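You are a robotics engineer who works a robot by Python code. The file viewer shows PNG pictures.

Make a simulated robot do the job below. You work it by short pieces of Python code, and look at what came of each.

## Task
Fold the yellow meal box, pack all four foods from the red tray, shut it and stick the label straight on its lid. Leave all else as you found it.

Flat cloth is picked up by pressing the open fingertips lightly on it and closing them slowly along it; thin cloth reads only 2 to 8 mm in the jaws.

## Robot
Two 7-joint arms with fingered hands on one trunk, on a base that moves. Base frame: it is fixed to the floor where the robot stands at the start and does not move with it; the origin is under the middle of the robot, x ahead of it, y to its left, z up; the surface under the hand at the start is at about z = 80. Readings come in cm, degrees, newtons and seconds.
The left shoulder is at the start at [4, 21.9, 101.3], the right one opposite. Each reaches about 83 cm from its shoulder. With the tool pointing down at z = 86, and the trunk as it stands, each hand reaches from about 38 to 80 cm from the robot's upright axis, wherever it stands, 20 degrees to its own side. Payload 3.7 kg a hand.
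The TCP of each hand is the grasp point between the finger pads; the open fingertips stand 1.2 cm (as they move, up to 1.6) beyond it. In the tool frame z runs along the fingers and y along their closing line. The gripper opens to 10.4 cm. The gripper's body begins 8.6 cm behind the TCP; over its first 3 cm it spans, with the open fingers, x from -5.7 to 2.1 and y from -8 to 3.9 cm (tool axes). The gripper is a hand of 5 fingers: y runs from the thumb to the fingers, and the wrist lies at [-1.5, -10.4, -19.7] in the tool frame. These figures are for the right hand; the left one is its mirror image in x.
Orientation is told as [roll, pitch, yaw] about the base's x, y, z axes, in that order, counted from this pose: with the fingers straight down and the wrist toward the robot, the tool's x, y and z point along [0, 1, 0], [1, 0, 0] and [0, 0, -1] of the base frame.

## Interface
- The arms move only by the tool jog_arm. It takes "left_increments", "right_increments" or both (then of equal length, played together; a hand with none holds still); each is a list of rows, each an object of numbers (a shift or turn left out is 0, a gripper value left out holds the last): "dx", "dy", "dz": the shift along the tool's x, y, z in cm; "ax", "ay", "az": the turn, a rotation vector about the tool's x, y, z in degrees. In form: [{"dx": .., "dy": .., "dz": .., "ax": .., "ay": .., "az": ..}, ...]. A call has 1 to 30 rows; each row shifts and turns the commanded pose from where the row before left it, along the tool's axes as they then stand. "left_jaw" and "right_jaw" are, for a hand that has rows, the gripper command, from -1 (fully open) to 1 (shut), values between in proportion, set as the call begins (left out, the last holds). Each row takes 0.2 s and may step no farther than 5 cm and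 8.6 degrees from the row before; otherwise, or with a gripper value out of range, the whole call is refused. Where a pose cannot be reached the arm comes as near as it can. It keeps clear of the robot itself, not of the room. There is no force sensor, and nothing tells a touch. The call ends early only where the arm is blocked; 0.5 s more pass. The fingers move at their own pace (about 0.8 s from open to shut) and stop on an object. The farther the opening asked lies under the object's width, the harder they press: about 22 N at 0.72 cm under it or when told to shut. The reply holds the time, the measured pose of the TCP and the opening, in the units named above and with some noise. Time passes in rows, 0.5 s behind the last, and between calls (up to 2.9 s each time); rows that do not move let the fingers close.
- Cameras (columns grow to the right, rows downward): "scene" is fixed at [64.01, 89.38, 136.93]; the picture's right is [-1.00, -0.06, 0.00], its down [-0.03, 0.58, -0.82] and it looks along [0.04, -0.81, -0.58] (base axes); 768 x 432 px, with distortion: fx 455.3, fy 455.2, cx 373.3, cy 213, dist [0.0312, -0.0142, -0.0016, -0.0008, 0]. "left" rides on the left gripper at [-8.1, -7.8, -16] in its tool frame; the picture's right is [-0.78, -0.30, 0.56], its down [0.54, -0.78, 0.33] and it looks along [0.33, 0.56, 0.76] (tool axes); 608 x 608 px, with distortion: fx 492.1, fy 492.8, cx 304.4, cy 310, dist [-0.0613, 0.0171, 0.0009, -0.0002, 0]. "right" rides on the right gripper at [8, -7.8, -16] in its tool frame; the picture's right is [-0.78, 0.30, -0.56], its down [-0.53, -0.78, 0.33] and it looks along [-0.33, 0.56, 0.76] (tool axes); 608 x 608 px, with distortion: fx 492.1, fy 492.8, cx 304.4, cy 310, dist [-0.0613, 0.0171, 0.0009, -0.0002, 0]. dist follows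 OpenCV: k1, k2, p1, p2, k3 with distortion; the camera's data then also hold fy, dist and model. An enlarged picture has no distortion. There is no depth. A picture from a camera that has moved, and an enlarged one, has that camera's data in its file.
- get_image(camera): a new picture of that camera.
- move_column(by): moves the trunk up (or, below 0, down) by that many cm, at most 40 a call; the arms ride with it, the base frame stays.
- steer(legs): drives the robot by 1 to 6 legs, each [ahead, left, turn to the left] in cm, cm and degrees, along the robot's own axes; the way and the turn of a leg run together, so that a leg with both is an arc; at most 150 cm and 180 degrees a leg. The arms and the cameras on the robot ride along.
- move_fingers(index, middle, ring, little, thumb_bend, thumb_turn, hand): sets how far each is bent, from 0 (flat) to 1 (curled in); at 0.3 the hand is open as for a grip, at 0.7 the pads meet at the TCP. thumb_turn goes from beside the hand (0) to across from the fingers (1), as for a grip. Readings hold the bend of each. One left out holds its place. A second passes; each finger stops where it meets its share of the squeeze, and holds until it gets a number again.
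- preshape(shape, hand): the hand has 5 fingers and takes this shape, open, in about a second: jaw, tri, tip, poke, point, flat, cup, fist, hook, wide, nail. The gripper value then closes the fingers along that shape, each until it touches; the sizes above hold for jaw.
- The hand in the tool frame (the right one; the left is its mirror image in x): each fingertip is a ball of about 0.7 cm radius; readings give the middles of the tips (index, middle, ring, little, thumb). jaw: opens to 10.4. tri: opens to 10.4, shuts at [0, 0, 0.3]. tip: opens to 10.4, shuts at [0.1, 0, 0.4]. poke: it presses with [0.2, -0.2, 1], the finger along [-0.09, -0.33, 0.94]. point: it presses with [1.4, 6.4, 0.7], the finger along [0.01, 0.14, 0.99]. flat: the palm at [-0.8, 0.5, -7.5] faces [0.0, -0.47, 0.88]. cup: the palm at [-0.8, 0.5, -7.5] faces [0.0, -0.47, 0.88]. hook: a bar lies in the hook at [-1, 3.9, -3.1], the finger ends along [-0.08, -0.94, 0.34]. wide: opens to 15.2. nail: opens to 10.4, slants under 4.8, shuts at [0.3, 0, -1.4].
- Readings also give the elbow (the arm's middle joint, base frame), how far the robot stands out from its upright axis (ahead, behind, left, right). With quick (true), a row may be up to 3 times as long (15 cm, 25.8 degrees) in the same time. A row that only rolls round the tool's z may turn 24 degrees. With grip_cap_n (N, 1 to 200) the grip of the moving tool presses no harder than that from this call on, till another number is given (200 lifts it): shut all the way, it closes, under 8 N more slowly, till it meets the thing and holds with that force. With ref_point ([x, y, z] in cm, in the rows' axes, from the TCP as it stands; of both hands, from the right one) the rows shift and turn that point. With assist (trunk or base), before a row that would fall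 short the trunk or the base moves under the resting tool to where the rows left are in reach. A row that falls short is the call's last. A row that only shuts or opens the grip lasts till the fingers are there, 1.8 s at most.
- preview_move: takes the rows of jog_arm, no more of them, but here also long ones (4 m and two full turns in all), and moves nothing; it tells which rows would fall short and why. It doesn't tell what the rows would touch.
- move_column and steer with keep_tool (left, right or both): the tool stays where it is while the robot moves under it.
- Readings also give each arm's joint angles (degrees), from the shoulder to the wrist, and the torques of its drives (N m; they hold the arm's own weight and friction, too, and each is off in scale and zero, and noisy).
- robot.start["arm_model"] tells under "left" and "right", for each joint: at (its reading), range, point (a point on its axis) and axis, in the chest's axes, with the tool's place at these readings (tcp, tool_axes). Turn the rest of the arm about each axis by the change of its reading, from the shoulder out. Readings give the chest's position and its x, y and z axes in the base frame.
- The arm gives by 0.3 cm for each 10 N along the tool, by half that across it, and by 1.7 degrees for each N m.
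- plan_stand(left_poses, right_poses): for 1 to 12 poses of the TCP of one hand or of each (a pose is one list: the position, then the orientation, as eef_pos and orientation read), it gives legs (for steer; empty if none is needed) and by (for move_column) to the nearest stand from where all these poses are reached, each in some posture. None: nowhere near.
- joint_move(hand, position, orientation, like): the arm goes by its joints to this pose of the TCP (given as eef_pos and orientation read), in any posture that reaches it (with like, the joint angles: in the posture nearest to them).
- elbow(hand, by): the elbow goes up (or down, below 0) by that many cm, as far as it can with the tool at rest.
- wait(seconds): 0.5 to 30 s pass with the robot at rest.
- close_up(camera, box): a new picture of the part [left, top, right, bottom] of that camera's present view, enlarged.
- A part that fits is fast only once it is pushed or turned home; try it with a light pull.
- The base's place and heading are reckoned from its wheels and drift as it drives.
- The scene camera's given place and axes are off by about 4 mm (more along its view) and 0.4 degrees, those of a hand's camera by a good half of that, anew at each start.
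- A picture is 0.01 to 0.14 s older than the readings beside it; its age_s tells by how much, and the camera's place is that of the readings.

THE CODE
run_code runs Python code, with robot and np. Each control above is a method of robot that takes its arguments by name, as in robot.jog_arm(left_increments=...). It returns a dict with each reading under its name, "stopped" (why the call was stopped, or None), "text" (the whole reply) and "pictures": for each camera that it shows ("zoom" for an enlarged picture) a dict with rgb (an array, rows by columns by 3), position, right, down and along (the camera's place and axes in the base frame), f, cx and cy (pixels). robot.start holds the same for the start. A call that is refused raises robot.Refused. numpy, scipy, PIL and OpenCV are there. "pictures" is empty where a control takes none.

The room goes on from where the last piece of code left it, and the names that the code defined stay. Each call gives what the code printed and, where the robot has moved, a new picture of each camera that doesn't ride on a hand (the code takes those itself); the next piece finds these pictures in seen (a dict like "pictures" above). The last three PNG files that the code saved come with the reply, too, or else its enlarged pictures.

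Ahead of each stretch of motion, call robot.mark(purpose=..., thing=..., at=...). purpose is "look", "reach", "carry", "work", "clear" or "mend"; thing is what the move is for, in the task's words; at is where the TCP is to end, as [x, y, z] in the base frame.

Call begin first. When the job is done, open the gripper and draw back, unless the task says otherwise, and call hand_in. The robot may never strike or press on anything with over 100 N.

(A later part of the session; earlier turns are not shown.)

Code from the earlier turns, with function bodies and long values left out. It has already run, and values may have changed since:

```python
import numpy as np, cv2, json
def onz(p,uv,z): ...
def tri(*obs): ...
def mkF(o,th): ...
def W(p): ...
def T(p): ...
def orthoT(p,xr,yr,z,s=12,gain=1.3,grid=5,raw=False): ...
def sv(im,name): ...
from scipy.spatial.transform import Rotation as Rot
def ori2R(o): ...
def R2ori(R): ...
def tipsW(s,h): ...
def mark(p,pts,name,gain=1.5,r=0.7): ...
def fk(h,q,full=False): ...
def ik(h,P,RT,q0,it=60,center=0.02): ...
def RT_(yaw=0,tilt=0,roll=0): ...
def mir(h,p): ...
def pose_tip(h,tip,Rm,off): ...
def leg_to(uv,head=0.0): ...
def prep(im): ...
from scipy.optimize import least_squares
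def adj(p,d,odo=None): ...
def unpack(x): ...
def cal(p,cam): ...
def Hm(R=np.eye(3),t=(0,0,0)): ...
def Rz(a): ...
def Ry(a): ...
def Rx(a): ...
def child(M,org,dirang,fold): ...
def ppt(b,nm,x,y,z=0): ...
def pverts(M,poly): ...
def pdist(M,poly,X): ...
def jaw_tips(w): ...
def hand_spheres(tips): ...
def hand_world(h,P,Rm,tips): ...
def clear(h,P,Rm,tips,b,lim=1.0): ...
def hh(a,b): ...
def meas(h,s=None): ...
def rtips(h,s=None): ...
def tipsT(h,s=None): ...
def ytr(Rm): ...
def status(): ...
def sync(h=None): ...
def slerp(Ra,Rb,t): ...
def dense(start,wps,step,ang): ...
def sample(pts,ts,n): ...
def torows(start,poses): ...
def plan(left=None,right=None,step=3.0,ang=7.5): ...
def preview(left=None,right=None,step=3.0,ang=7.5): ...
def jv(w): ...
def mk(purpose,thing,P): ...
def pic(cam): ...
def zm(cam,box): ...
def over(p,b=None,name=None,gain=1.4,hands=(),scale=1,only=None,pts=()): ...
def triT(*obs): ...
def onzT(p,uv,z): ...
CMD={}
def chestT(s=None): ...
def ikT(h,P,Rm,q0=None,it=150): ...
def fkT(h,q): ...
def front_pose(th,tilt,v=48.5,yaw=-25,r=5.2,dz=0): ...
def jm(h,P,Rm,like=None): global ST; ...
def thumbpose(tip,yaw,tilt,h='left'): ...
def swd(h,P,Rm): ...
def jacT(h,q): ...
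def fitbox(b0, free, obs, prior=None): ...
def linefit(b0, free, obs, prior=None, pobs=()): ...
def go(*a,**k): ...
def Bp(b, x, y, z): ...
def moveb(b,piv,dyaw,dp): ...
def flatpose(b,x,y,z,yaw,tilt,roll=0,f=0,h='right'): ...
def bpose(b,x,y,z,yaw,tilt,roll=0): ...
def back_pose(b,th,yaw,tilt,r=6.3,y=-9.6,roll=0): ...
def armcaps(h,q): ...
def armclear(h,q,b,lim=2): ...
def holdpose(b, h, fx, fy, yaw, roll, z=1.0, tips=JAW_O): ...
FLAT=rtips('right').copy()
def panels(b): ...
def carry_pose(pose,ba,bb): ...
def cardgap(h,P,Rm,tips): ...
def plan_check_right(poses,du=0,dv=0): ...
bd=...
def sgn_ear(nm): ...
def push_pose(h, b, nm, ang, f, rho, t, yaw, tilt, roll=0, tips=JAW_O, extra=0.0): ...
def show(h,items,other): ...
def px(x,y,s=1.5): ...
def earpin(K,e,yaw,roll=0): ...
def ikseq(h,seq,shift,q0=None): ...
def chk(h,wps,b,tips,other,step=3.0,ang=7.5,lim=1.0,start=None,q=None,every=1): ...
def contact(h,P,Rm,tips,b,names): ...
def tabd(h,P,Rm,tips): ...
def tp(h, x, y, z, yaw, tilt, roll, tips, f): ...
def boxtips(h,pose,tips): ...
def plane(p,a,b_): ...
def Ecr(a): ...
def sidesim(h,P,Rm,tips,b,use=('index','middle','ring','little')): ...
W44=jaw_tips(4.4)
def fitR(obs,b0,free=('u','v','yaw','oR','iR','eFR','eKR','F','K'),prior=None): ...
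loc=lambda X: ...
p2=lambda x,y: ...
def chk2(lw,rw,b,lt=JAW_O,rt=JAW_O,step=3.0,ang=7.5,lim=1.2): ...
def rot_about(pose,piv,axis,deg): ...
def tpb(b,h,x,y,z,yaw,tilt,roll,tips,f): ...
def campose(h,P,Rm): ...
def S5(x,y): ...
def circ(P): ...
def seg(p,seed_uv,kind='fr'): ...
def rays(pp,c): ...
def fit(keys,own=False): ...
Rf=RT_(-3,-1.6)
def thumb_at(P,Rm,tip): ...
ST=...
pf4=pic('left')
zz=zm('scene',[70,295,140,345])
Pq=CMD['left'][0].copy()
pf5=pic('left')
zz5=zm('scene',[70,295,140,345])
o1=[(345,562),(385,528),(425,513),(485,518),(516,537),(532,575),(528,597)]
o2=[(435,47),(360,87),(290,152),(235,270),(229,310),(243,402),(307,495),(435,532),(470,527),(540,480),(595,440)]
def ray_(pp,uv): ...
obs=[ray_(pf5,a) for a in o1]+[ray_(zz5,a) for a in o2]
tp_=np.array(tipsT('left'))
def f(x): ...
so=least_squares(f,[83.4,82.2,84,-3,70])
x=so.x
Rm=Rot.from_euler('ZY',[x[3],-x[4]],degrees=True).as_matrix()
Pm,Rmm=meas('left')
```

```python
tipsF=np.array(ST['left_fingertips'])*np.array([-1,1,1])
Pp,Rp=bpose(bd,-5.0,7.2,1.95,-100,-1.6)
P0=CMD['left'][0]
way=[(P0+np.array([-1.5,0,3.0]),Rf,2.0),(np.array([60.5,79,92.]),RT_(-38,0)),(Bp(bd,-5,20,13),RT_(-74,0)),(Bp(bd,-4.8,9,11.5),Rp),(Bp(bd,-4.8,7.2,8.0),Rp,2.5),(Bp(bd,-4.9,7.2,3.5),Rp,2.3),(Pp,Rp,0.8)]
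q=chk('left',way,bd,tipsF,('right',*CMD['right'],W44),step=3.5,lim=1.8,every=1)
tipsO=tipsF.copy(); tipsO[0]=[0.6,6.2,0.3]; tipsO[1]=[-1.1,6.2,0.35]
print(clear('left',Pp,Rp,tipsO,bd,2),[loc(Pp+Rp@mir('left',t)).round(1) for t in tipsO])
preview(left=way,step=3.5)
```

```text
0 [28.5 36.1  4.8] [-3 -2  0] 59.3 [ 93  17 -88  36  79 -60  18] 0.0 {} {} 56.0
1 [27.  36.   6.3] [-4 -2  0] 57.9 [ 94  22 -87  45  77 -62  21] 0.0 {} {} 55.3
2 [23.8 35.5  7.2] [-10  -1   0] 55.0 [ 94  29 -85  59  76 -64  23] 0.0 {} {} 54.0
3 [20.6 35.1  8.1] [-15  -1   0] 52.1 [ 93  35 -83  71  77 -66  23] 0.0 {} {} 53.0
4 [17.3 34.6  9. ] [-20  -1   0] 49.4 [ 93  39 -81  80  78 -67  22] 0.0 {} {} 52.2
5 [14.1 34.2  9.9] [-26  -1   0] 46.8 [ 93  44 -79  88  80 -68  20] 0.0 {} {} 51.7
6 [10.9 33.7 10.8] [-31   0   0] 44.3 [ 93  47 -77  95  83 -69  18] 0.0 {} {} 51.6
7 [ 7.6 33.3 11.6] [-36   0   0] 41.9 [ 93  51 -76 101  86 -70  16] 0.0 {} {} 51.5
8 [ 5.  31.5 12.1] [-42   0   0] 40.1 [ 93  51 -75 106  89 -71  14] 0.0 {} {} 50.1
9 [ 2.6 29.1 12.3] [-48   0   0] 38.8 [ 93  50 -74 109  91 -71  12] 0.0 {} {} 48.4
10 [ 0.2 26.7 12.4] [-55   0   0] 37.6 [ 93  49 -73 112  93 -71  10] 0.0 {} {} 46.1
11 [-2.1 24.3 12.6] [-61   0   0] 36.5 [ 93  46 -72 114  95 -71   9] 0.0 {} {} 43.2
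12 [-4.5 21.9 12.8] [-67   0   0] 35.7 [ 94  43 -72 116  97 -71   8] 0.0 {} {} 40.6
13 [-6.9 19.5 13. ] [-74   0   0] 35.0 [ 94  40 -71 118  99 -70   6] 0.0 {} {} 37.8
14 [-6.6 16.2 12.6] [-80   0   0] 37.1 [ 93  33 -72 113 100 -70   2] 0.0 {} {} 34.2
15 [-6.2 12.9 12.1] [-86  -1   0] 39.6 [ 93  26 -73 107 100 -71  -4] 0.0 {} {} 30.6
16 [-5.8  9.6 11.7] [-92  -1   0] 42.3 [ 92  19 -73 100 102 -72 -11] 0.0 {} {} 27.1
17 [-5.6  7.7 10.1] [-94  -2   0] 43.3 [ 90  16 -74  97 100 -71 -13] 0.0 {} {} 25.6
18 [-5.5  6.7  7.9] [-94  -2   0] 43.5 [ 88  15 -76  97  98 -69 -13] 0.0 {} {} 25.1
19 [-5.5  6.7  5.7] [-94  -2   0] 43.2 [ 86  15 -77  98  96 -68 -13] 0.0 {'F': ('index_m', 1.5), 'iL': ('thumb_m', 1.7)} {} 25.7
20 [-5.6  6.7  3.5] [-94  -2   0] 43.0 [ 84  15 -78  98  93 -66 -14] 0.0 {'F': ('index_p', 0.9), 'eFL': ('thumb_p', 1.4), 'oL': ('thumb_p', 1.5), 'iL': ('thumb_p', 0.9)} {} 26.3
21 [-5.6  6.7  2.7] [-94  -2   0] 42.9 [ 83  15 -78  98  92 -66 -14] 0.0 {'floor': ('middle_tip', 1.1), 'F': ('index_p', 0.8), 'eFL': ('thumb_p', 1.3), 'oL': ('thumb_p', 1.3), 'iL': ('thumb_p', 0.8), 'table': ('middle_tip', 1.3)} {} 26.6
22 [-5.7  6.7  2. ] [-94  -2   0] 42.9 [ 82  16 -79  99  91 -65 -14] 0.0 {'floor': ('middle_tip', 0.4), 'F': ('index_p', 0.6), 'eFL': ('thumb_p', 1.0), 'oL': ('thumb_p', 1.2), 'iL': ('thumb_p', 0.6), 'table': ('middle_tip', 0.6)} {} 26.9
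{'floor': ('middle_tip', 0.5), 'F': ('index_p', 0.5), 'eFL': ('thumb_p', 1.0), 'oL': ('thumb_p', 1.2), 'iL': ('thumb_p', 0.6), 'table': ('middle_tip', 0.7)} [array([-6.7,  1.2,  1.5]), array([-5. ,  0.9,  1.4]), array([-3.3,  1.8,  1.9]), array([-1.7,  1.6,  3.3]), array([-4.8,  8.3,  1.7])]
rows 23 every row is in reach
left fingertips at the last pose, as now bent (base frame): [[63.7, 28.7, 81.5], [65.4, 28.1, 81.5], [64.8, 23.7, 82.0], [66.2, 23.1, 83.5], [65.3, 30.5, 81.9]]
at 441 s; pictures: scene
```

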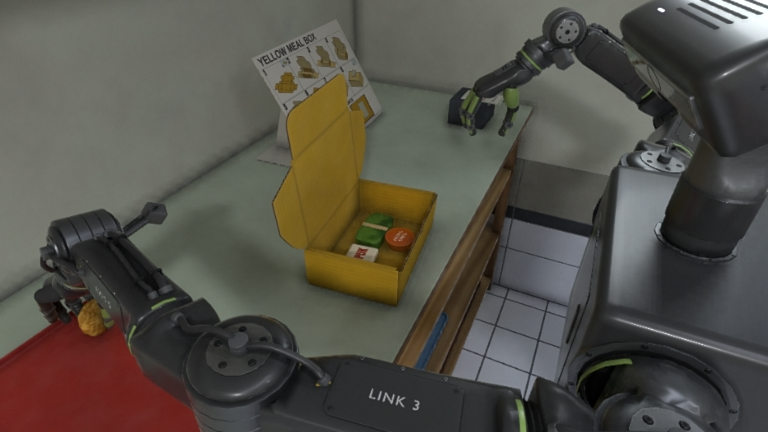

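```python
Pp,Rp=bpose(bd,-4.75,6.9,1.85,-100,-1.6)
way[-4:]=[(Bp(bd,-4.6,9,11.8),Rp),(Bp(bd,-4.6,6.9,8.0),Rp,2.5),(Bp(bd,-4.7,6.9,3.2),Rp,2.3),(Pp,Rp,0.7)]
go(left=way[:-1],step=3.5,quiet=True); status(); print(ST['left_fingertips'],loc(meas('left')[0]))
pf5=pic('left'); over(pf5,bd,'/tmp/l.png',scale=1.5)
z_=zm('scene',[300,150,460,320]); over(z_,None,'/tmp/z.png',scale=1.5)
```

```text
t 445.8 stopped None
left P [48.3  52.44 83.28] ytr [-94.2  -1.7  -0.1] err [-0.3   0.15  0.03] [0.1 0.1 0.1] w 0.54 q [ 92  16 -89  98 101 -57 -14] tau [14.23, 0.67, 7.19, -0.02, 0.09, 0.73, -0.03]
   tips [[47.56, 51.56, 82.76], [49.35, 51.45, 82.68], [50.58, 47.2, 83.2], [52.13, 47.18, 84.59], [48.33, 53.43, 83.16]] bend [0.66, 0.67, 0.37, 0.38, 0.68, 1.0]
right P [41.2  19.39 96.96] ytr [21.8  2.   0.1] err [-0.12 -0.18 -0.01] [0.1 0.  0. ] w 4.43 q [ 96 106 -63 117 109 -81  -6] tau [1.6, -1.43, 5.61, -1.58, -0.04, 0.4, -0.1]
   tips [[43.7, 21.11, 96.67], [44.38, 19.41, 96.75], [45.06, 17.89, 96.91], [45.7, 16.7, 98.28], [38.46, 18.28, 96.48]] bend [0.53, 0.54, 0.53, 0.53, 0.53, 1.0]
[[-0.67, 0.94, 0.49], [1.12, 0.92, 0.57], [2.66, 5.06, -0.07], [4.2, 4.92, -1.46], [-0.04, -0.99, 0.15]] [-4.98  7.08  3.23]
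at 446 s; pictures: scene, l.png, z.png
```

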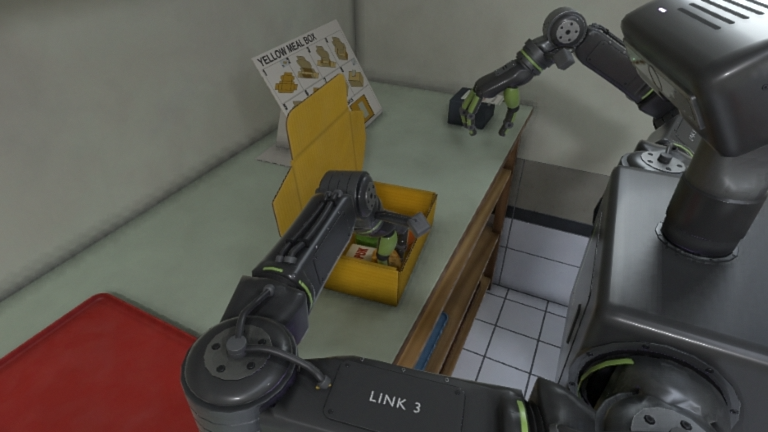

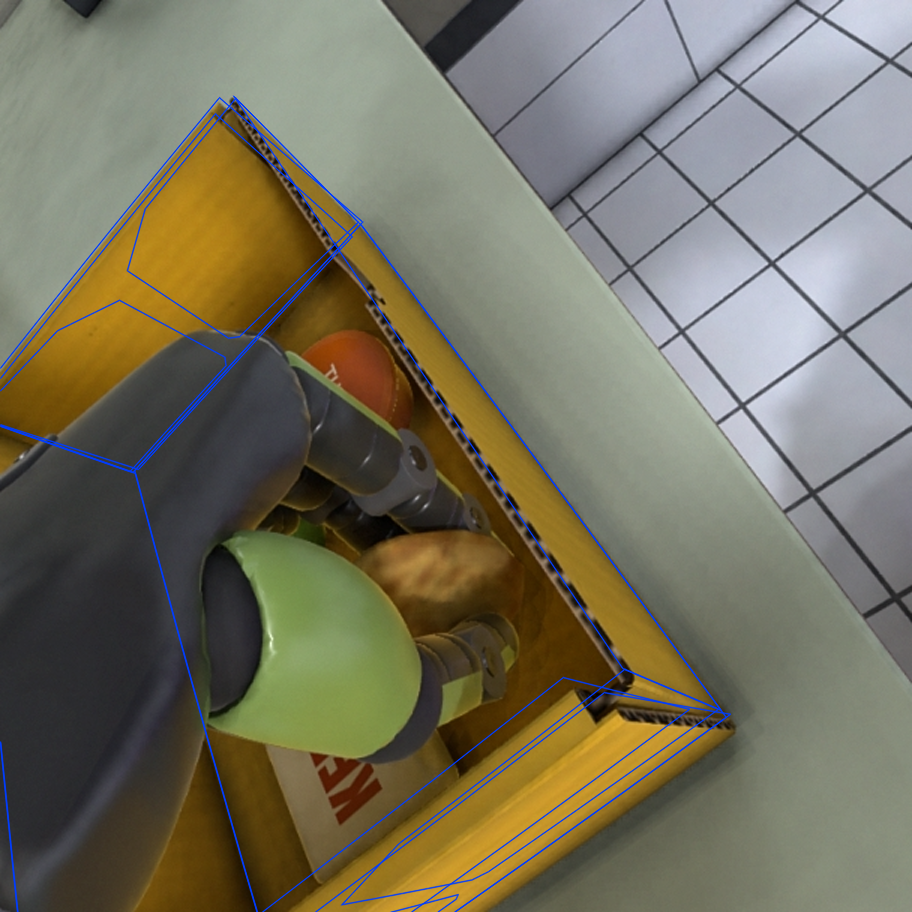

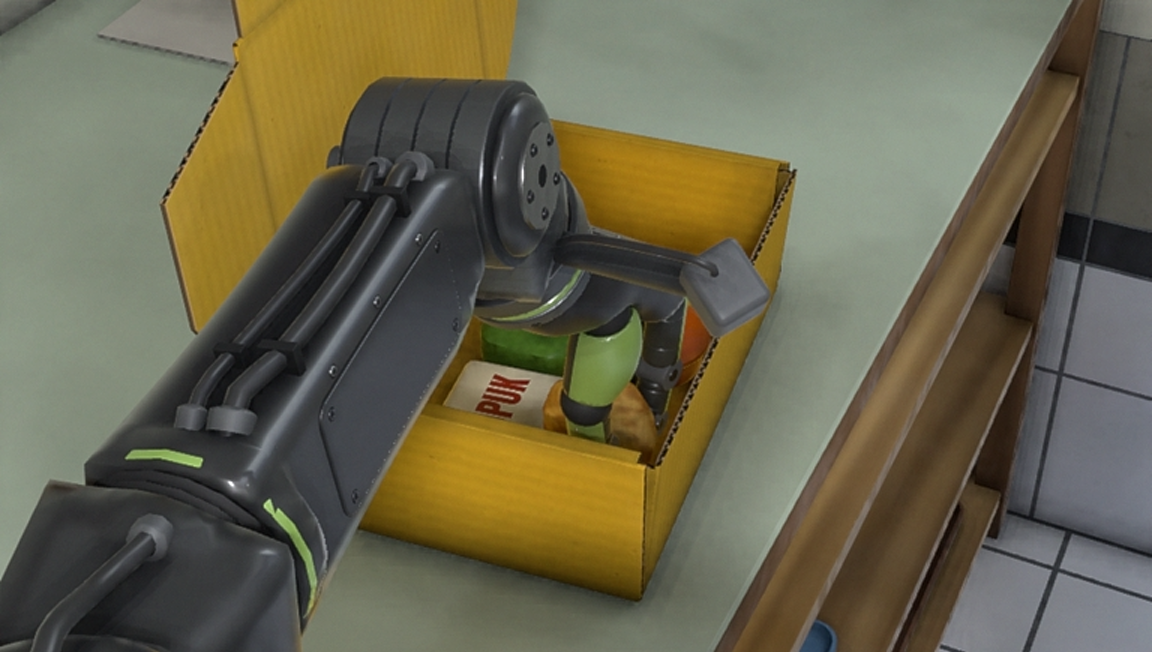

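```python
zl5=zm('left',[220,320,380,480]); over(zl5,None,'/tmp/l.png',scale=1.5,gain=1.9)
zs5=zm('scene',[360,235,415,275]); over(zs5,None,'/tmp/z.png',scale=1.5,gain=1.9)
```

```text
at 446 s; pictures: l.png, z.png
```

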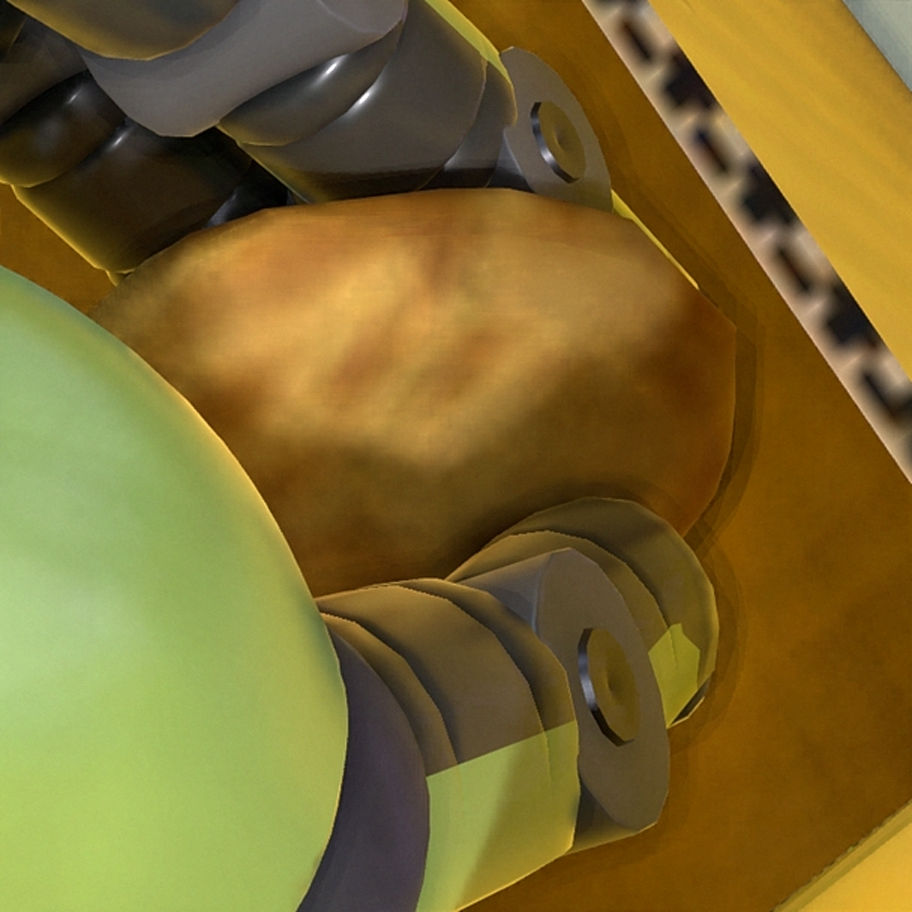

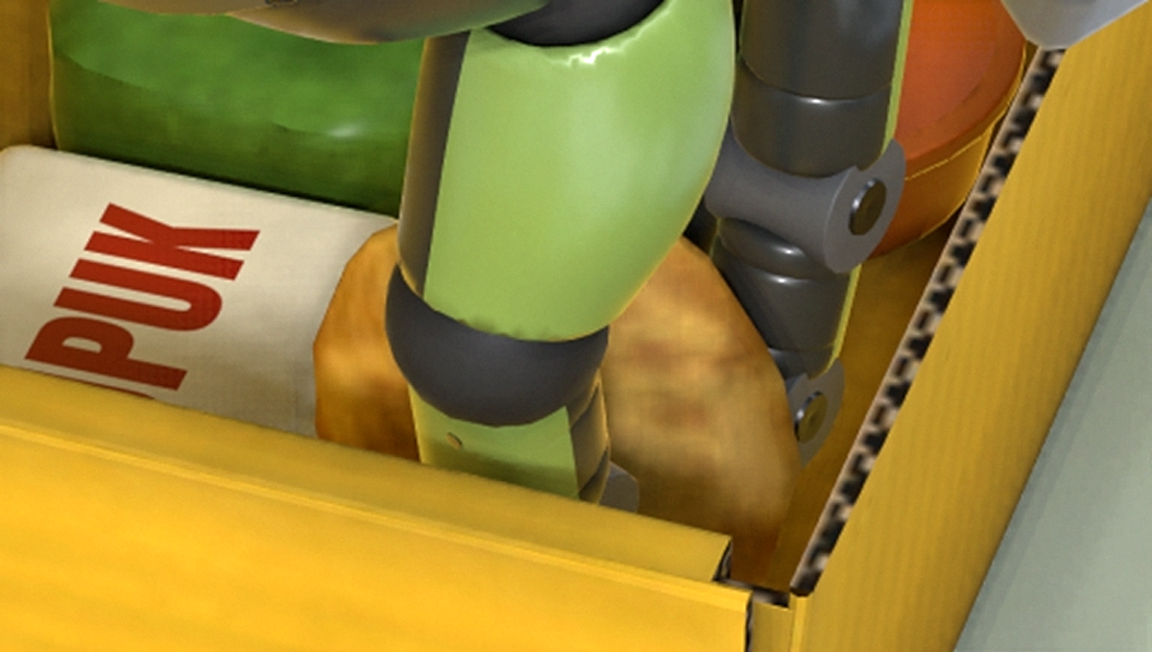

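```python
o1=[(90,315),(130,272),(260,210),(400,193),(500,188),(610,210),(735,327),(735,410),(718,485),(690,533)]
o2=[(395,224),(368,238),(338,280),(314,350),(316,430),(690,242),(745,315),(782,385),(800,465),(778,560)]
obs=[ray_(zl5,a) for a in o1]+[ray_(zs5,a) for a in o2]
tp_=np.array(tipsT('left'))
so=least_squares(f,[48.6,52.2,84.3,-88,80],loss='soft_l1',f_scale=0.1); x=so.x; print(x.round(2),np.abs(so.fun).mean().round(2))
Rm=Rot.from_euler('ZY',[x[3],-x[4]],degrees=True).as_matrix(); print('tips in disc frame',((tp_[[0,1,4]]-x[:3])@Rm).round(2))
Pm,Rmm=meas('left'); print('centre in tool',(Rmm.T@(x[:3]-Pm)).round(2),'low rim',loc(x[:3]-Rm[:,0]*2.7).round(2),'centre',loc(x[:3]).round(2))
```

```text
[ 48.81  52.24  84.55 -87.66  79.8 ] 0.07
tips in disc frame [[-1.64 -1.27 -0.93]
 [-1.69  0.51 -1.13]
 [-1.58 -0.43  0.94]]
centre in tool [ 0.52  0.12 -1.27] low rim [-4.47  7.32  1.84] centre [-4.49  6.84  4.5 ]
at 446 s; pictures: none, as the robot has not moved
```

```python
Pp=Bp(bd,-4.6,6.9,1.55)
go(left=[(Pp,Rp,0.6)],quiet=True); print(loc(meas('left')[0]),ST['left_gripper_width'])
ST=robot.move_fingers(index=0.30,middle=0.30,hand='left')
for i in range(5):
    print(ST['clock'],ST['left_bend'])
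    if max(ST['left_bend'][:2])<0.325: break
    ST=robot.wait(seconds=0.7)
status()
pf5=pic('left'); over(pf5,bd,'/tmp/l.png',scale=1.5)
z_=zm('scene',[300,150,460,320]); over(z_,None,'/tmp/z.png',scale=1.5)
```

```text
[-4.94  7.03  1.81] 0.53
448.0 [0.52, 0.62, 0.37, 0.38, 0.66, 1.0]
448.7 [0.4, 0.61, 0.37, 0.38, 0.67, 1.0]
449.4 [0.38, 0.61, 0.37, 0.38, 0.67, 1.0]
450.1 [0.36, 0.6, 0.37, 0.38, 0.67, 1.0]
450.8 [0.36, 0.6, 0.37, 0.38, 0.67, 1.0]
t 451.5 stopped None
left P [48.42 52.33 81.91] ytr [-94.2  -1.5  -0. ] err [-0.27  0.03  0.31] [-0.1  0.   0.1] w 4.59 q [ 91  16 -90  98  99 -56 -14] tau [13.08, -0.68, 5.38, 1.34, 0.16, 0.53, 0.14]
   tips [[47.14, 47.59, 81.21], [49.35, 50.59, 81.11], [50.7, 47.09, 81.85], [52.25, 47.08, 83.24], [48.49, 53.46, 81.5]] bend [0.36, 0.6, 0.37, 0.38, 0.67, 1.0]
right P [41.23 19.46 96.99] ytr [21.8  2.   0. ] err [-0.09 -0.12  0.02] [0. 0. 0.] w 4.43 q [ 96 106 -63 117 109 -81  -6] tau [1.76, -1.54, 5.39, -1.46, 0.0, 0.41, -0.12]
   tips [[43.72, 21.17, 96.7], [44.41, 19.48, 96.78], [45.08, 17.96, 96.95], [45.73, 16.76, 98.32], [38.49, 18.35, 96.51]] bend [0.53, 0.54, 0.53, 0.53, 0.53, 1.0]
at 452 s; pictures: scene, l.png, z.png
```

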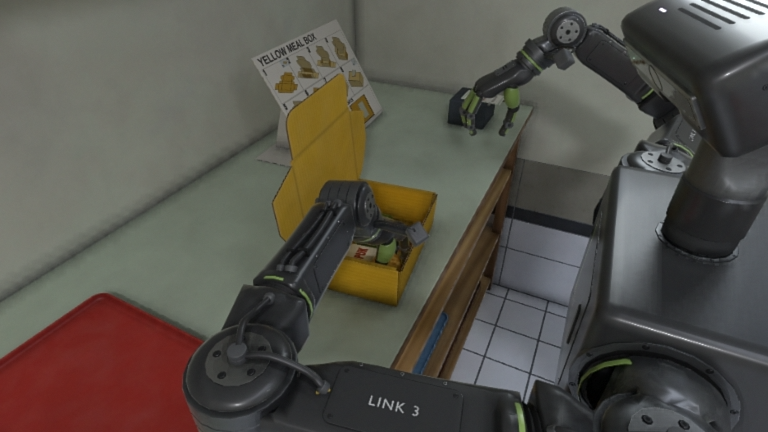

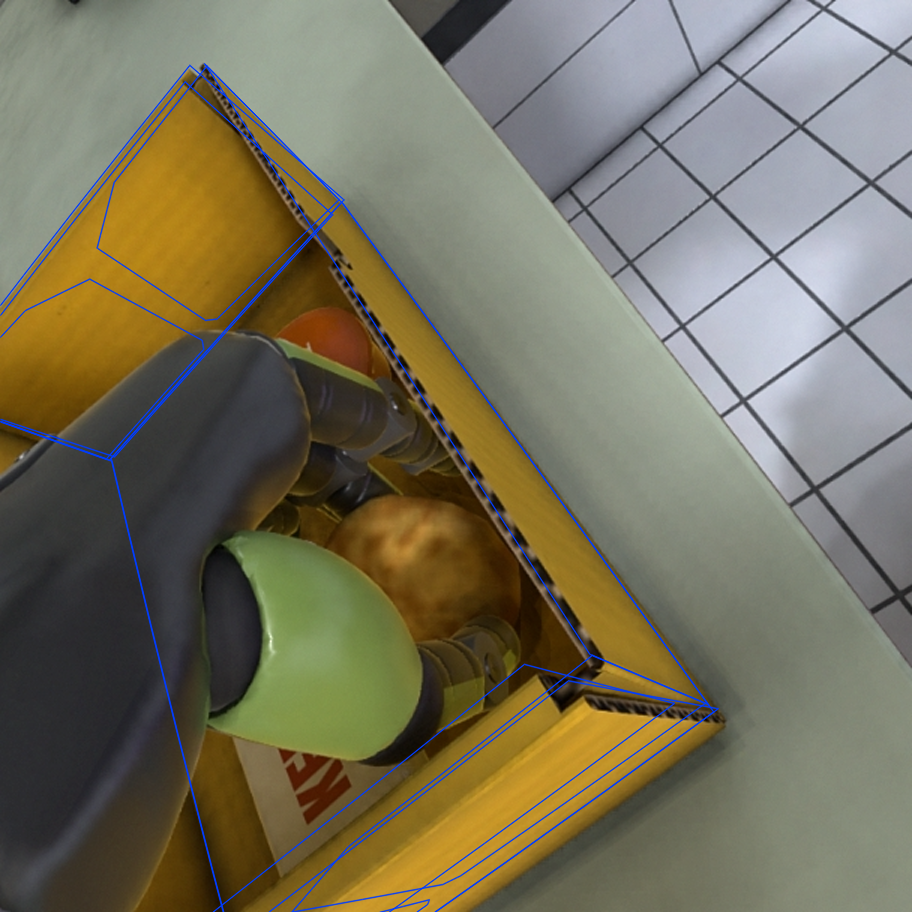

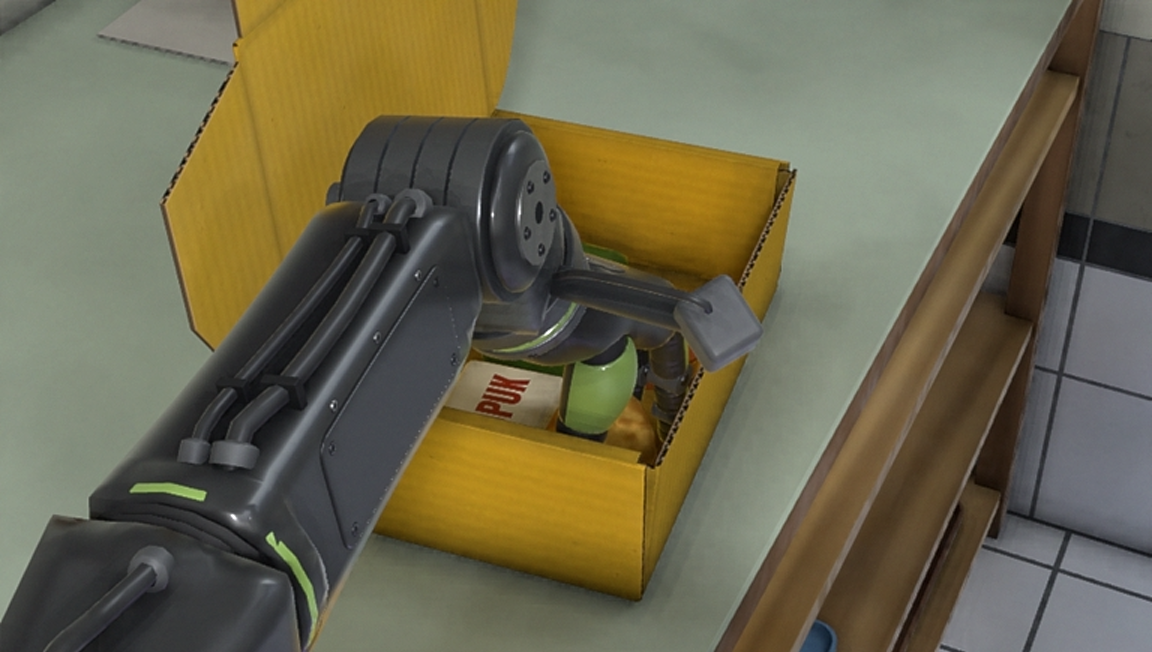

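```python
Pp=Bp(bd,-4.6,6.9,2.1)
go(left=[(Pp,Rp,0.3)],quiet=True)
for i in range(5):
    print(ST['clock'],ST['left_bend'])
    if max(ST['left_bend'][:2])<0.325: break
    ST=robot.wait(seconds=0.7)
status()
pf5=pic('left'); over(pf5,bd,'/tmp/l.png',scale=1.5)
z_=zm('scene',[300,150,460,320]); over(z_,None,'/tmp/z.png',scale=1.5)
```

```text
452.4 [0.37, 0.52, 0.37, 0.38, 0.67, 1.0]
453.2 [0.36, 0.45, 0.37, 0.38, 0.67, 1.0]
453.9 [0.36, 0.39, 0.37, 0.38, 0.67, 1.0]
454.6 [0.34, 0.34, 0.37, 0.38, 0.68, 1.0]
455.4 [0.3, 0.31, 0.37, 0.38, 0.68, 1.0]
t 455.4 stopped None
left P [48.34 52.36 82.26] ytr [-94.1  -1.6  -0.1] err [-0.35  0.06  0.11] [0.  0.1 0.2] w 5.37 q [ 91  16 -89  98  99 -56 -14] tau [14.37, 0.04, 6.89, 0.4, 0.07, 0.75, 0.07]
   tips [[47.29, 46.57, 81.89], [48.98, 46.63, 81.61], [50.63, 47.12, 82.18], [52.18, 47.11, 83.57], [48.32, 53.42, 82.06]] bend [0.3, 0.31, 0.37, 0.38, 0.68, 1.0]
right P [41.24 19.45 96.97] ytr [21.8  2.1  0.1] err [-0.08 -0.12  0.  ] [ 0.1 -0.1  0. ] w 4.43 q [ 96 106 -63 117 109 -81  -6] tau [1.85, -1.44, 5.31, -1.7, -0.07, 0.36, -0.09]
   tips [[43.73, 21.17, 96.69], [44.42, 19.47, 96.77], [45.1, 17.95, 96.93], [45.74, 16.75, 98.3], [38.5, 18.34, 96.48]] bend [0.53, 0.54, 0.53, 0.53, 0.53, 1.0]
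at 455 s; pictures: scene, l.png, z.png
```

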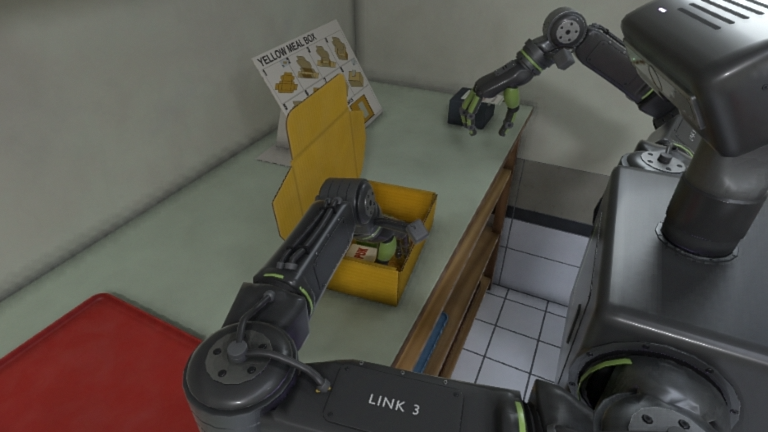

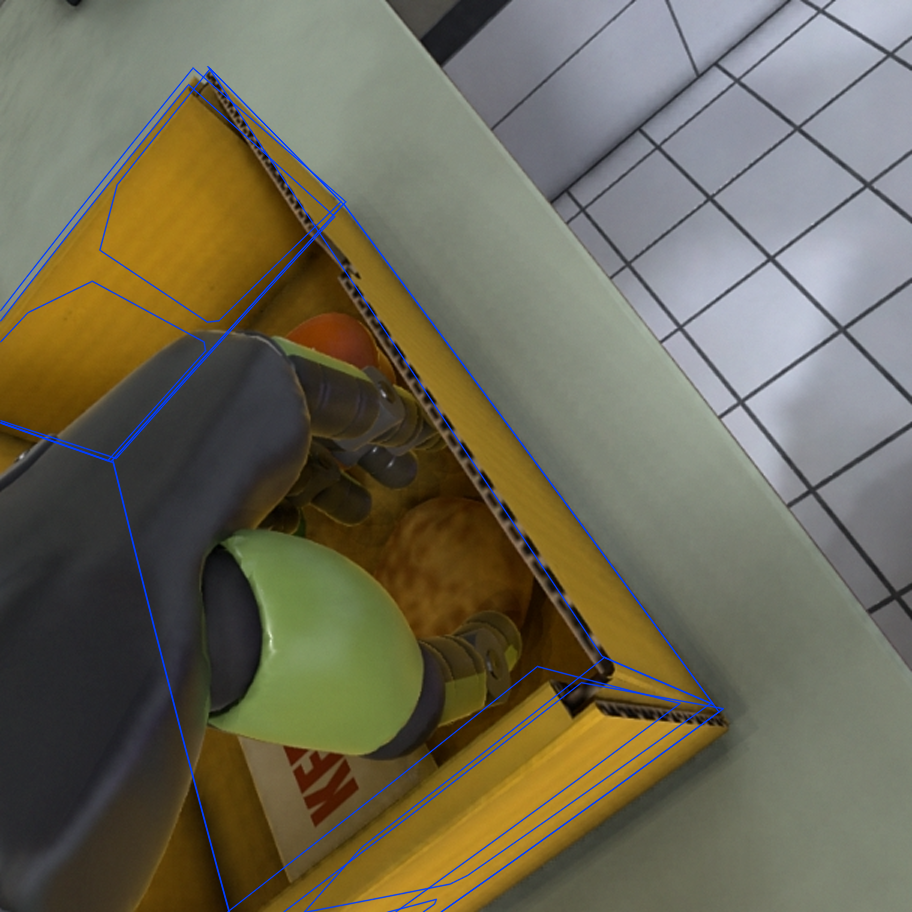

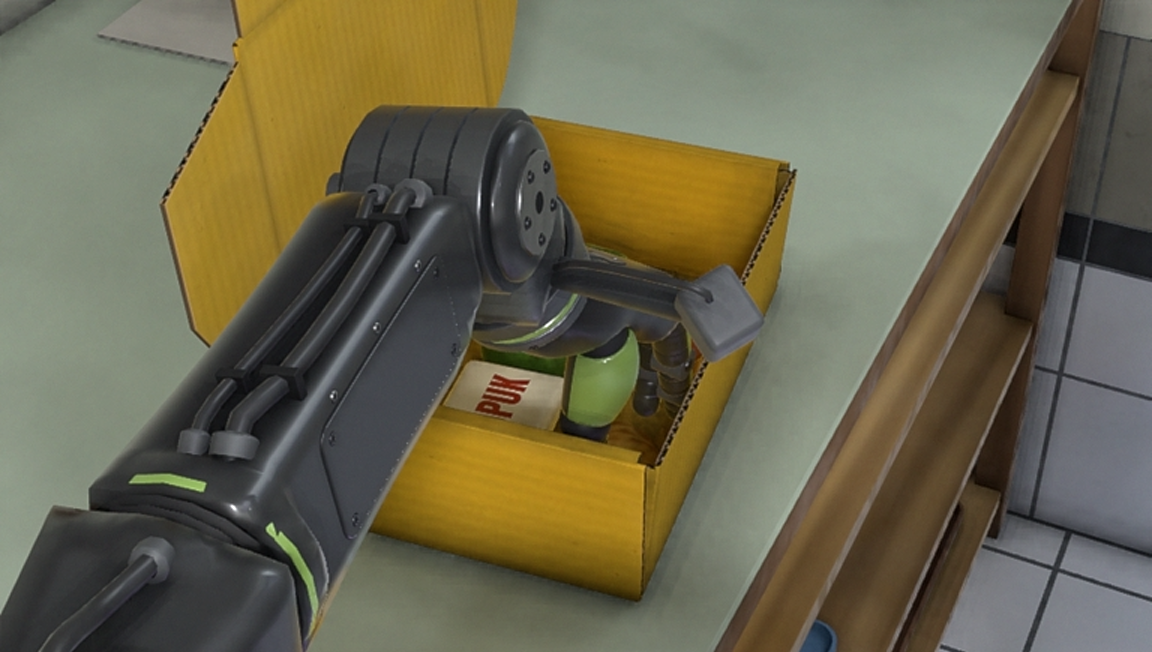

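```python
zl5=zm('left',[230,310,390,470]); over(zl5,None,'/tmp/l.png',scale=1.5,gain=2.6)
```

```text
at 455 s; pictures: l.png
```

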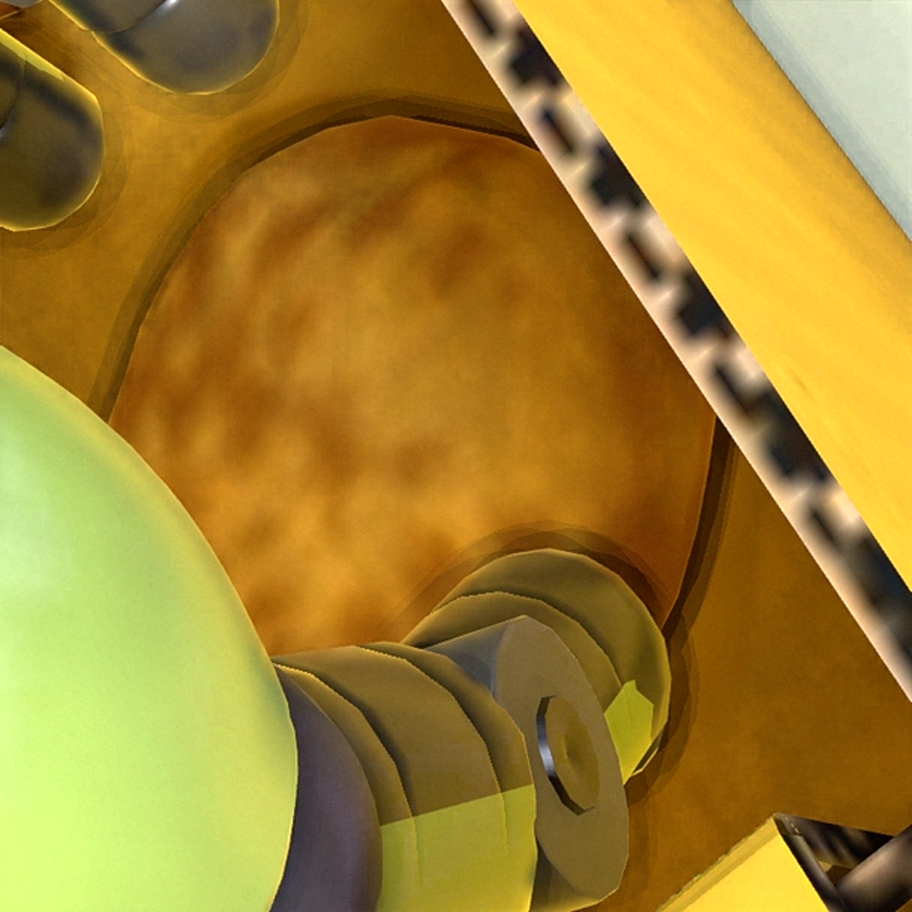

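```python
pts=[(110,415),(145,315),(240,175),(325,130),(392,116),(535,148),(715,425),(698,525),(668,612)]
for z in (80.7,80.9): print(z,circ([loc(onzT(zl5,px(*a),z)) for a in pts]))
P=panels(bd)
for k in ['L','T','dL','dR','F','K','oL','iL','eFL']:
    M,poly=P[k]; print(k,'origin',loc(M[:3,3]).round(2),'x',(Rz(-bd['yaw'])@M[:3,0]).round(2),'y',(Rz(-bd['yaw'])@M[:3,1]).round(2),'n',(Rz(-bd['yaw'])@M[:3,2]).round(2),np.round(poly,2).tolist())
```

```text
80.7 (array([-3.95,  5.32]), 2.82)
80.9 (array([-4.04,  5.43]), 2.79)
L origin [ 8.17 -0.    7.85] x [0.08 0.   1.  ] y [0. 1. 0.] n [-1.    0.    0.08] [[0.0, -11.1], [15.8, -11.1], [15.8, 11.1], [0.0, 11.1]]
T origin [ 9.37  0.   23.6 ] x [ 0.04 -0.    1.  ] y [0. 1. 0.] n [-1.   -0.    0.04] [[0.0, -10.8], [5.3, -10.8], [6.7, -10.2], [7.2, -8.8], [7.2, 8.8], [6.7, 10.2], [5.3, 10.8], [0.0, 10.8]]
dL origin [ 8.17 11.1   7.85] x [-0.01  1.    0.  ] y [-0.08  0.   -1.  ] n [-1.   -0.01  0.08] [[0.0, -0.25], [1.7, -0.65], [3.3, -1.8], [5.1, -3.8], [7.0, -6.9], [7.0, -12.8], [0.0, -15.2]]
dR origin [  8.17 -11.1    7.85] x [ 0. -1. -0.] y [0.08 0.   1.  ] n [-1.   -0.    0.08] [[0.0, 0.25], [1.7, 0.65], [3.3, 1.8], [5.1, 3.8], [7.0, 6.9], [7.0, 12.8], [0.0, 15.2]]
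F origin [-8.17  0.    0.1 ] x [-0.07  0.    1.  ] y [-0. -1.  0.] n [ 1.   -0.    0.07] [[0.0, -12.05], [7.75, -12.05], [7.75, 12.05], [0.0, 12.05]]
K origin [ 8.17 -0.    0.1 ] x [0. 0. 1.] y [0. 1. 0.] n [-1. -0.  0.] [[0.0, -12.05], [7.75, -12.05], [7.75, 12.05], [0.0, 12.05]]
oL origin [-0.   12.25  0.1 ] x [0. 0. 1.] y [-1.  0.  0.] n [-0. -1.  0.] [[0.0, -8.3], [8.0, -8.3], [8.0, 8.3], [0.0, 8.3]]
iL origin [-0.   11.65  8.1 ] x [-0. -0. -1.] y [-1.  0.  0.] n [ 0.  1. -0.] [[0.0, -7.85], [7.7, -7.6], [7.7, 7.6], [0.0, 7.85]]
eFL origin [-8.17 12.05  0.1 ] x [1.   0.   0.07] y [-0.07 -0.    1.  ] n [ 0. -1. -0.] [[0.0, 0.3], [7.4, 0.3], [7.75, 0.65], [7.75, 6.1], [5.3, 7.25], [0.0, 7.65]]
at 455 s; pictures: none, as the robot has not moved
```

```python
print(np.round(FLAT,2))
fT=np.array([0,0.88,0.47]); fT/=np.linalg.norm(fT); nT=np.array([0,-fT[2],fT[1]])
print('along f',np.round(np.array(FLAT)@fT,2),'along n',np.round(np.array(FLAT)@nT,2))
X,r,N=hand_world('right',np.zeros(3),np.eye(3),FLAT)
for x_,rr,n in zip(X,r,N):
    if n.startswith(('middle','thumb','palm','cam','wrist')): print(n,round(x_[0],1),round(x_@fT,1),round(x_@nT,1),round(rr,2),end=' | ')
def Rflat(f,n,b=None):
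    b=b or bd; f=np.array(f,float); f/=np.linalg.norm(f); n=np.array(n,float); n-=f*(n@f); n/=np.linalg.norm(n)
    A=np.c_[np.cross(f,n),f,n]; B=np.c_[np.cross(fT,nT),fT,nT]
    return Rz(b['yaw'])@A@B.T
def flatp(h,X,f,n,k=1,b=None):
    b=b or bd; Rm=Rflat(f,n,b); return Bp(b,*X)-Rm@mir(h,FLAT[k]),Rm
def side(h,X,gam,beta,b=None):
    s=1 if h=='left' else -1; g,be=np.radians([gam,beta])
    f=[np.cos(g)*np.cos(be),-s*np.cos(g)*np.sin(be),-np.sin(g)]; n=[-np.sin(be),-s*np.cos(be),0]
    return flatp(h,(X[0],s*X[1],X[2]),f,n,1,b)
def padl(X,pitch,yaw,b=None):
    p_,y_=np.radians([pitch,yaw]); f=[np.cos(p_)*np.cos(y_),np.cos(p_)*np.sin(y_),np.sin(p_)]
    return flatp('left',X,f,[np.sin(p_)*np.cos(y_),np.sin(p_)*np.sin(y_),-np.cos(p_)],1,b)
print()
cur=chestT()[0]
for base in [(-5,43,8),(-5,43,14),(-9,43,10)]:
    sh=np.array([base[0]-9.85,base[1]-62.23,base[2]]); print('BASE',base)
    ikseq('left',[('flap0',*side('left',(12,18.1,17.5),35,15)),('flap90',*side('left',(5,11.9,18.5),35,15)),('lid40',*side('left',(-2.5,11.9,12.2),35,15)),
                  ('pad0',*padl((-7.5,2,23.5),15,-15)),('pad60',*padl((-9,2,16),15,-15)),('entry',*padl((-9,2,10),0,-15))],sh,q0=[40,30,-40,90,40,-50,0])
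    ikseq('right',[('flap0',*side('right',(12,18.1,17.5),35,15)),('flap90',*side('right',(5,11.9,18.5),35,15)),('lid40',*side('right',(-2.5,11.9,12.2),35,15)),
                  ('root',*bpose(bd,4.5,-2,12,86,10)),('root60',*bpose(bd,4.5,-2,12,55,10))],sh,q0=[40,30,-40,90,40,-50,0])
```

```text
[[ 1.07  9.27 -2.11]
 [-1.1  10.23 -1.4 ]
 [-3.13  9.85 -2.42]
 [-5.46  7.73 -3.72]
 [ 4.07  5.58 -4.76]]
along f [7.18 8.36 7.55 5.07 2.68] along n [-6.23 -6.05 -6.78 -6.92 -6.83]
palm 1.8 -1.4 -8.1 1.3 | palm 1.6 -3.0 -8.1 1.38 | palm 1.5 -4.5 -8.1 1.46 | palm 1.3 -6.1 -8.2 1.54 | palm 1.1 -7.7 -8.2 1.62 | palm 1.0 -9.3 -8.2 1.7 | middle_p -0.4 -0.8 -8.3 1.0 | middle_p -0.5 0.3 -8.0 0.98 | middle_p -0.6 1.5 -7.7 0.95 | middle_p -0.7 2.6 -7.5 0.92 | middle_p -0.8 3.8 -7.2 0.9 | middle_m -0.8 3.8 -7.2 0.9 | middle_m -0.9 5.2 -6.8 0.85 | middle_m -1.0 6.5 -6.5 0.8 | middle_d -1.0 6.5 -6.5 0.8 | middle_d -1.0 7.4 -6.3 0.72 | middle_tip -1.1 8.4 -6.1 0.7 | palm -0.4 -0.8 -8.3 1.3 | palm -0.5 -2.5 -8.3 1.38 | palm -0.5 -4.2 -8.3 1.46 | palm -0.6 -5.9 -8.2 1.54 | palm -0.6 -7.6 -8.2 1.62 | palm -0.7 -9.3 -8.2 1.7 | palm -2.6 -1.4 -8.1 1.3 | palm -2.6 -3.0 -8.1 1.38 | palm -2.5 -4.5 -8.1 1.46 | palm -2.4 -6.1 -8.2 1.54 | palm -2.4 -7.7 -8.2 1.62 | palm -2.4 -9.3 -8.2 1.7 | palm -4.8 -2.2 -8.2 1.3 | palm -4.6 -3.6 -8.2 1.38 | palm -4.5 -5.0 -8.2 1.46 | palm -4.3 -6.4 -8.2 1.54 | palm -4.2 -7.9 -8.2 1.62 | palm -4.0 -9.3 -8.2 1.7 | thumb_p 1.0 -6.8 -6.3 1.6 | thumb_p 1.4 -5.5 -6.4 1.5 | thumb_p 1.9 -4.1 -6.5 1.4 | thumb_p 2.3 -2.8 -6.5 1.3 | thumb_m 2.3 -2.8 -6.5 1.0 | thumb_m 2.6 -1.7 -6.6 0.98 | thumb_m 3.0 -0.6 -6.7 0.95 | thumb_m 3.3 0.5 -6.7 0.92 | thumb_m 3.7 1.5 -6.8 0.9 | thumb_tip 4.1 2.7 -6.8 0.75 | wrist -1.5 -18.5 -12.5 6.2 | camera 8.4 -15.4 -11.0 2.8 | 
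BASE (-5, 43, 8)
flap0: swd 45.9 q [50, 26, -9, 90, 58, -81, 88] e 0.0
flap90: swd 38.7 q [47, 25, -14, 109, 53, -85, 105] e 0.0
lid40: swd 31.0 q [29, 30, -13, 127, 50, -80, 110] e 0.0
pad0: swd 25.1 q [50, 30, -68, 139, -15, -92, 66] e 0.0
pad60: swd 27.0 q [38, 32, -75, 135, -30, -84, 71] e 0.0
entry: swd 27.0 q [36, 31, -70, 135, -14, -89, 66] e 0.0
flap0: swd 51.0 q [59, 19, -15, 75, 62, -79, 77] e 0.0
flap90: swd 43.2 q [53, 20, -19, 98, 59, -82, 95] e 0.0
lid40: swd 35.6 q [36, 27, -18, 116, 58, -78, 99] e 0.0
root: swd 62.7 q [87, -7, -34, 8, 80, -83, -81] e 1.0
root60: swd 55.7 q [130, -21, -47, 4, 85, -86, -86] e 45.4
BASE (-5, 43, 14)
flap0: swd 45.9 q [43, 25, -8, 90, 57, -75, 84] e 0.0
flap90: swd 38.5 q [37, 24, -13, 110, 50, -79, 100] e 0.0
lid40: swd 32.0 q [19, 27, -12, 125, 46, -73, 102] e 0.0
pad0: swd 27.3 q [31, 29, -63, 135, -27, -80, 62] e 0.0
pad60: swd 30.6 q [22, 31, -67, 128, -41, -71, 70] e 0.0
entry: swd 30.3 q [21, 29, -64, 128, -24, -77, 63] e 0.0
flap0: swd 50.9 q [52, 19, -15, 75, 62, -74, 72] e 0.0
flap90: swd 43.0 q [44, 20, -19, 98, 57, -76, 90] e 0.0
lid40: swd 36.4 q [27, 26, -18, 115, 55, -71, 93] e 0.0
root: swd 62.9 q [81, -6, -37, 9, 82, -79, -85] e 1.2
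root60: swd 55.9 q [66, 8, -46, 55, 69, -64, -32] e 0.0
BASE (-9, 43, 10)
flap0: swd 49.7 q [54, 23, -11, 79, 57, -76, 81] e 0.0
flap90: swd 42.5 q [48, 22, -15, 100, 52, -80, 98] e 0.0
lid40: swd 35.2 q [30, 27, -15, 117, 49, -76, 104] e 0.0
pad0: swd 29.0 q [45, 29, -63, 131, -16, -82, 64] e 0.0
pad60: swd 31.0 q [34, 31, -68, 127, -29, -74, 70] e 0.0
entry: swd 31.0 q [35, 30, -65, 127, -13, -80, 64] e 0.0
flap0: swd 54.9 q [64, 16, -17, 60, 63, -74, 68] e 0.0
flap90: swd 47.0 q [55, 18, -20, 87, 59, -77, 88] e 0.0
lid40: swd 39.7 q [38, 25, -20, 107, 58, -74, 93] e 0.0
root: swd 66.7 q [87, -7, -42, 4, 88, -78, -85] e 3.9
root60: swd 59.6 q [92, -12, -37, 4, 78, -63, -65] e 8.3
at 455 s; pictures: none, as the robot has not moved
```

```python
mk('clear','fritter',CMD['left'][0]+np.array([0,0,12]))
ST=robot.move_column(by=12); sync(); status()
pbox=pic('left'); over(pbox,bd,'/tmp/l.png',scale=1.5)
BASE2=(-5,41.5); shift=np.array([BASE2[0]-9.85,BASE2[1]-62.23,0])
Ps,Rs=side('left',(3,24,20),35,15)
print(Ps,ytr(Rs))
P0,R0_=CMD['left']
way=[(np.array([49,70,96.]),slerp(R0_,Rs,0.45)),(Ps-shift,Rs)]
q=chk('left',way,bd,tipsO,('right',*CMD['right'],W44),step=4.5,ang=8,lim=3,every=1)
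preview(left=way,step=4.5,ang=8)
```

```text
t 457.3 stopped None
left P [48.42 52.26 94.18] ytr [-94.1  -1.6  -0.1] err [0. 0. 0.] [0. 0. 0.] w 5.38 q [ 91  16 -90  98 100 -56 -15] tau [14.46, -0.15, 7.48, 0.16, 0.12, 0.65, 0.08]
   tips [[47.36, 46.47, 93.81], [49.08, 46.24, 93.57], [50.71, 47.02, 94.1], [52.26, 47.01, 95.49], [48.39, 53.32, 93.98]] bend [0.3, 0.3, 0.37, 0.38, 0.68, 1.0]
right P [ 41.3   19.54 108.79] ytr [21.7  2.1  0.2] err [0. 0. 0.] [0. 0. 0.] w 4.43 q [ 98 106 -64 118 109 -81  -6] tau [2.14, -2.32, 5.85, -1.49, 0.04, 0.3, -0.06]
   tips [[43.8, 21.26, 108.51], [44.48, 19.56, 108.58], [45.15, 18.04, 108.74], [45.79, 16.84, 110.11], [38.56, 18.44, 108.3]] bend [0.53, 0.54, 0.53, 0.53, 0.53, 1.0]
[ 47.44  65.09 105.75] [ 80.71 -61.89 -55.  ]
0 [-5.5  8.4 14.3] [-88   1  -4] 41.9 [ 88  21 -87 101  99 -55 -10] 0.0 {} {} 28.6
1 [-5.4 10.5 14.6] [-82   4  -8] 40.7 [ 85  27 -84 104  99 -54  -6] 0.0 {} {} 30.8
2 [-5.3 12.6 14.8] [-76   6 -13] 39.6 [ 82  32 -82 107  99 -53  -2] 0.0 {} {} 33.0
3 [-5.3 14.7 15. ] [-71   7 -17] 38.5 [ 79  38 -79 109  99 -52   2] 0.0 {} {} 35.0
4 [-5.2 16.7 15.2] [-65   9 -22] 37.6 [ 76  43 -77 112 100 -50   6] 0.0 {} {} 37.1
5 [-5.1 18.8 15.4] [-59   9 -27] 36.7 [ 73  48 -74 114 101 -48  10] 0.0 {} {} 39.3
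6 [-5.1 20.9 15.6] [-53   9 -32] 35.9 [ 70  53 -72 116 102 -46  13] 0.0 {} {} 41.7
7 [-5.  23.  15.8] [-46   9 -37] 35.3 [ 67  58 -70 117 104 -44  16] 0.0 {} {} 44.1
8 [-4.4 24.8 16.4] [-39   7 -41] 35.1 [ 64  62 -67 117 106 -42  20] 0.0 {} {} 46.4
9 [-3.1 26.3 17.3] [-32   5 -46] 35.6 [ 62  64 -65 116 107 -41  24] 0.0 {} {} 48.6
10 [-1.8 27.8 18.2] [-23   2 -50] 36.0 [ 61  66 -63 115 108 -40  29] 0.0 {} {} 50.8
11 [-0.6 29.3 19.2] [-13  -3 -54] 36.3 [ 60  68 -61 115 109 -39  35] 0.0 {} {} 53.0
12 [ 0.7 30.9 20.1] [ -2  -9 -57] 36.7 [ 60  70 -60 114 109 -38  42] 0.0 {} {} 55.1
13 [ 2.  32.4 21. ] [ 11 -17 -60] 37.0 [ 59  71 -59 113 108 -37  49] 0.0 {} {} 56.4
14 [ 3.2 33.9 22. ] [ 26 -27 -61] 37.3 [ 60  73 -58 112 107 -37  58] 0.0 {} {} 57.8
15 [ 4.5 35.4 22.9] [ 41 -37 -61] 37.6 [ 60  74 -58 112 104 -37  67] 0.0 {} {} 59.3
16 [ 5.8 36.9 23.8] [ 55 -47 -60] 38.0 [ 61  74 -57 111 102 -38  76] 0.0 {} {} 60.8
17 [ 7.1 38.4 24.8] [ 69 -55 -58] 38.4 [ 63  75 -57 110  99 -39  86] 0.0 {} {} 62.3
18 [ 8.3 39.9 25.7] [ 81 -62 -55] 38.9 [ 64  75 -57 109  96 -42  96] 0.0 {} {} 63.9
rows 19 every row is in reach
left fingertips at the last pose, as now bent (base frame): [[96.5, 53.9, 103.2], [95.7, 54.3, 101.8], [94.2, 55.2, 101.1], [93.6, 57.1, 100.3], [90.3, 54.1, 106.3]]
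at 457 s; pictures: scene, l.png
```

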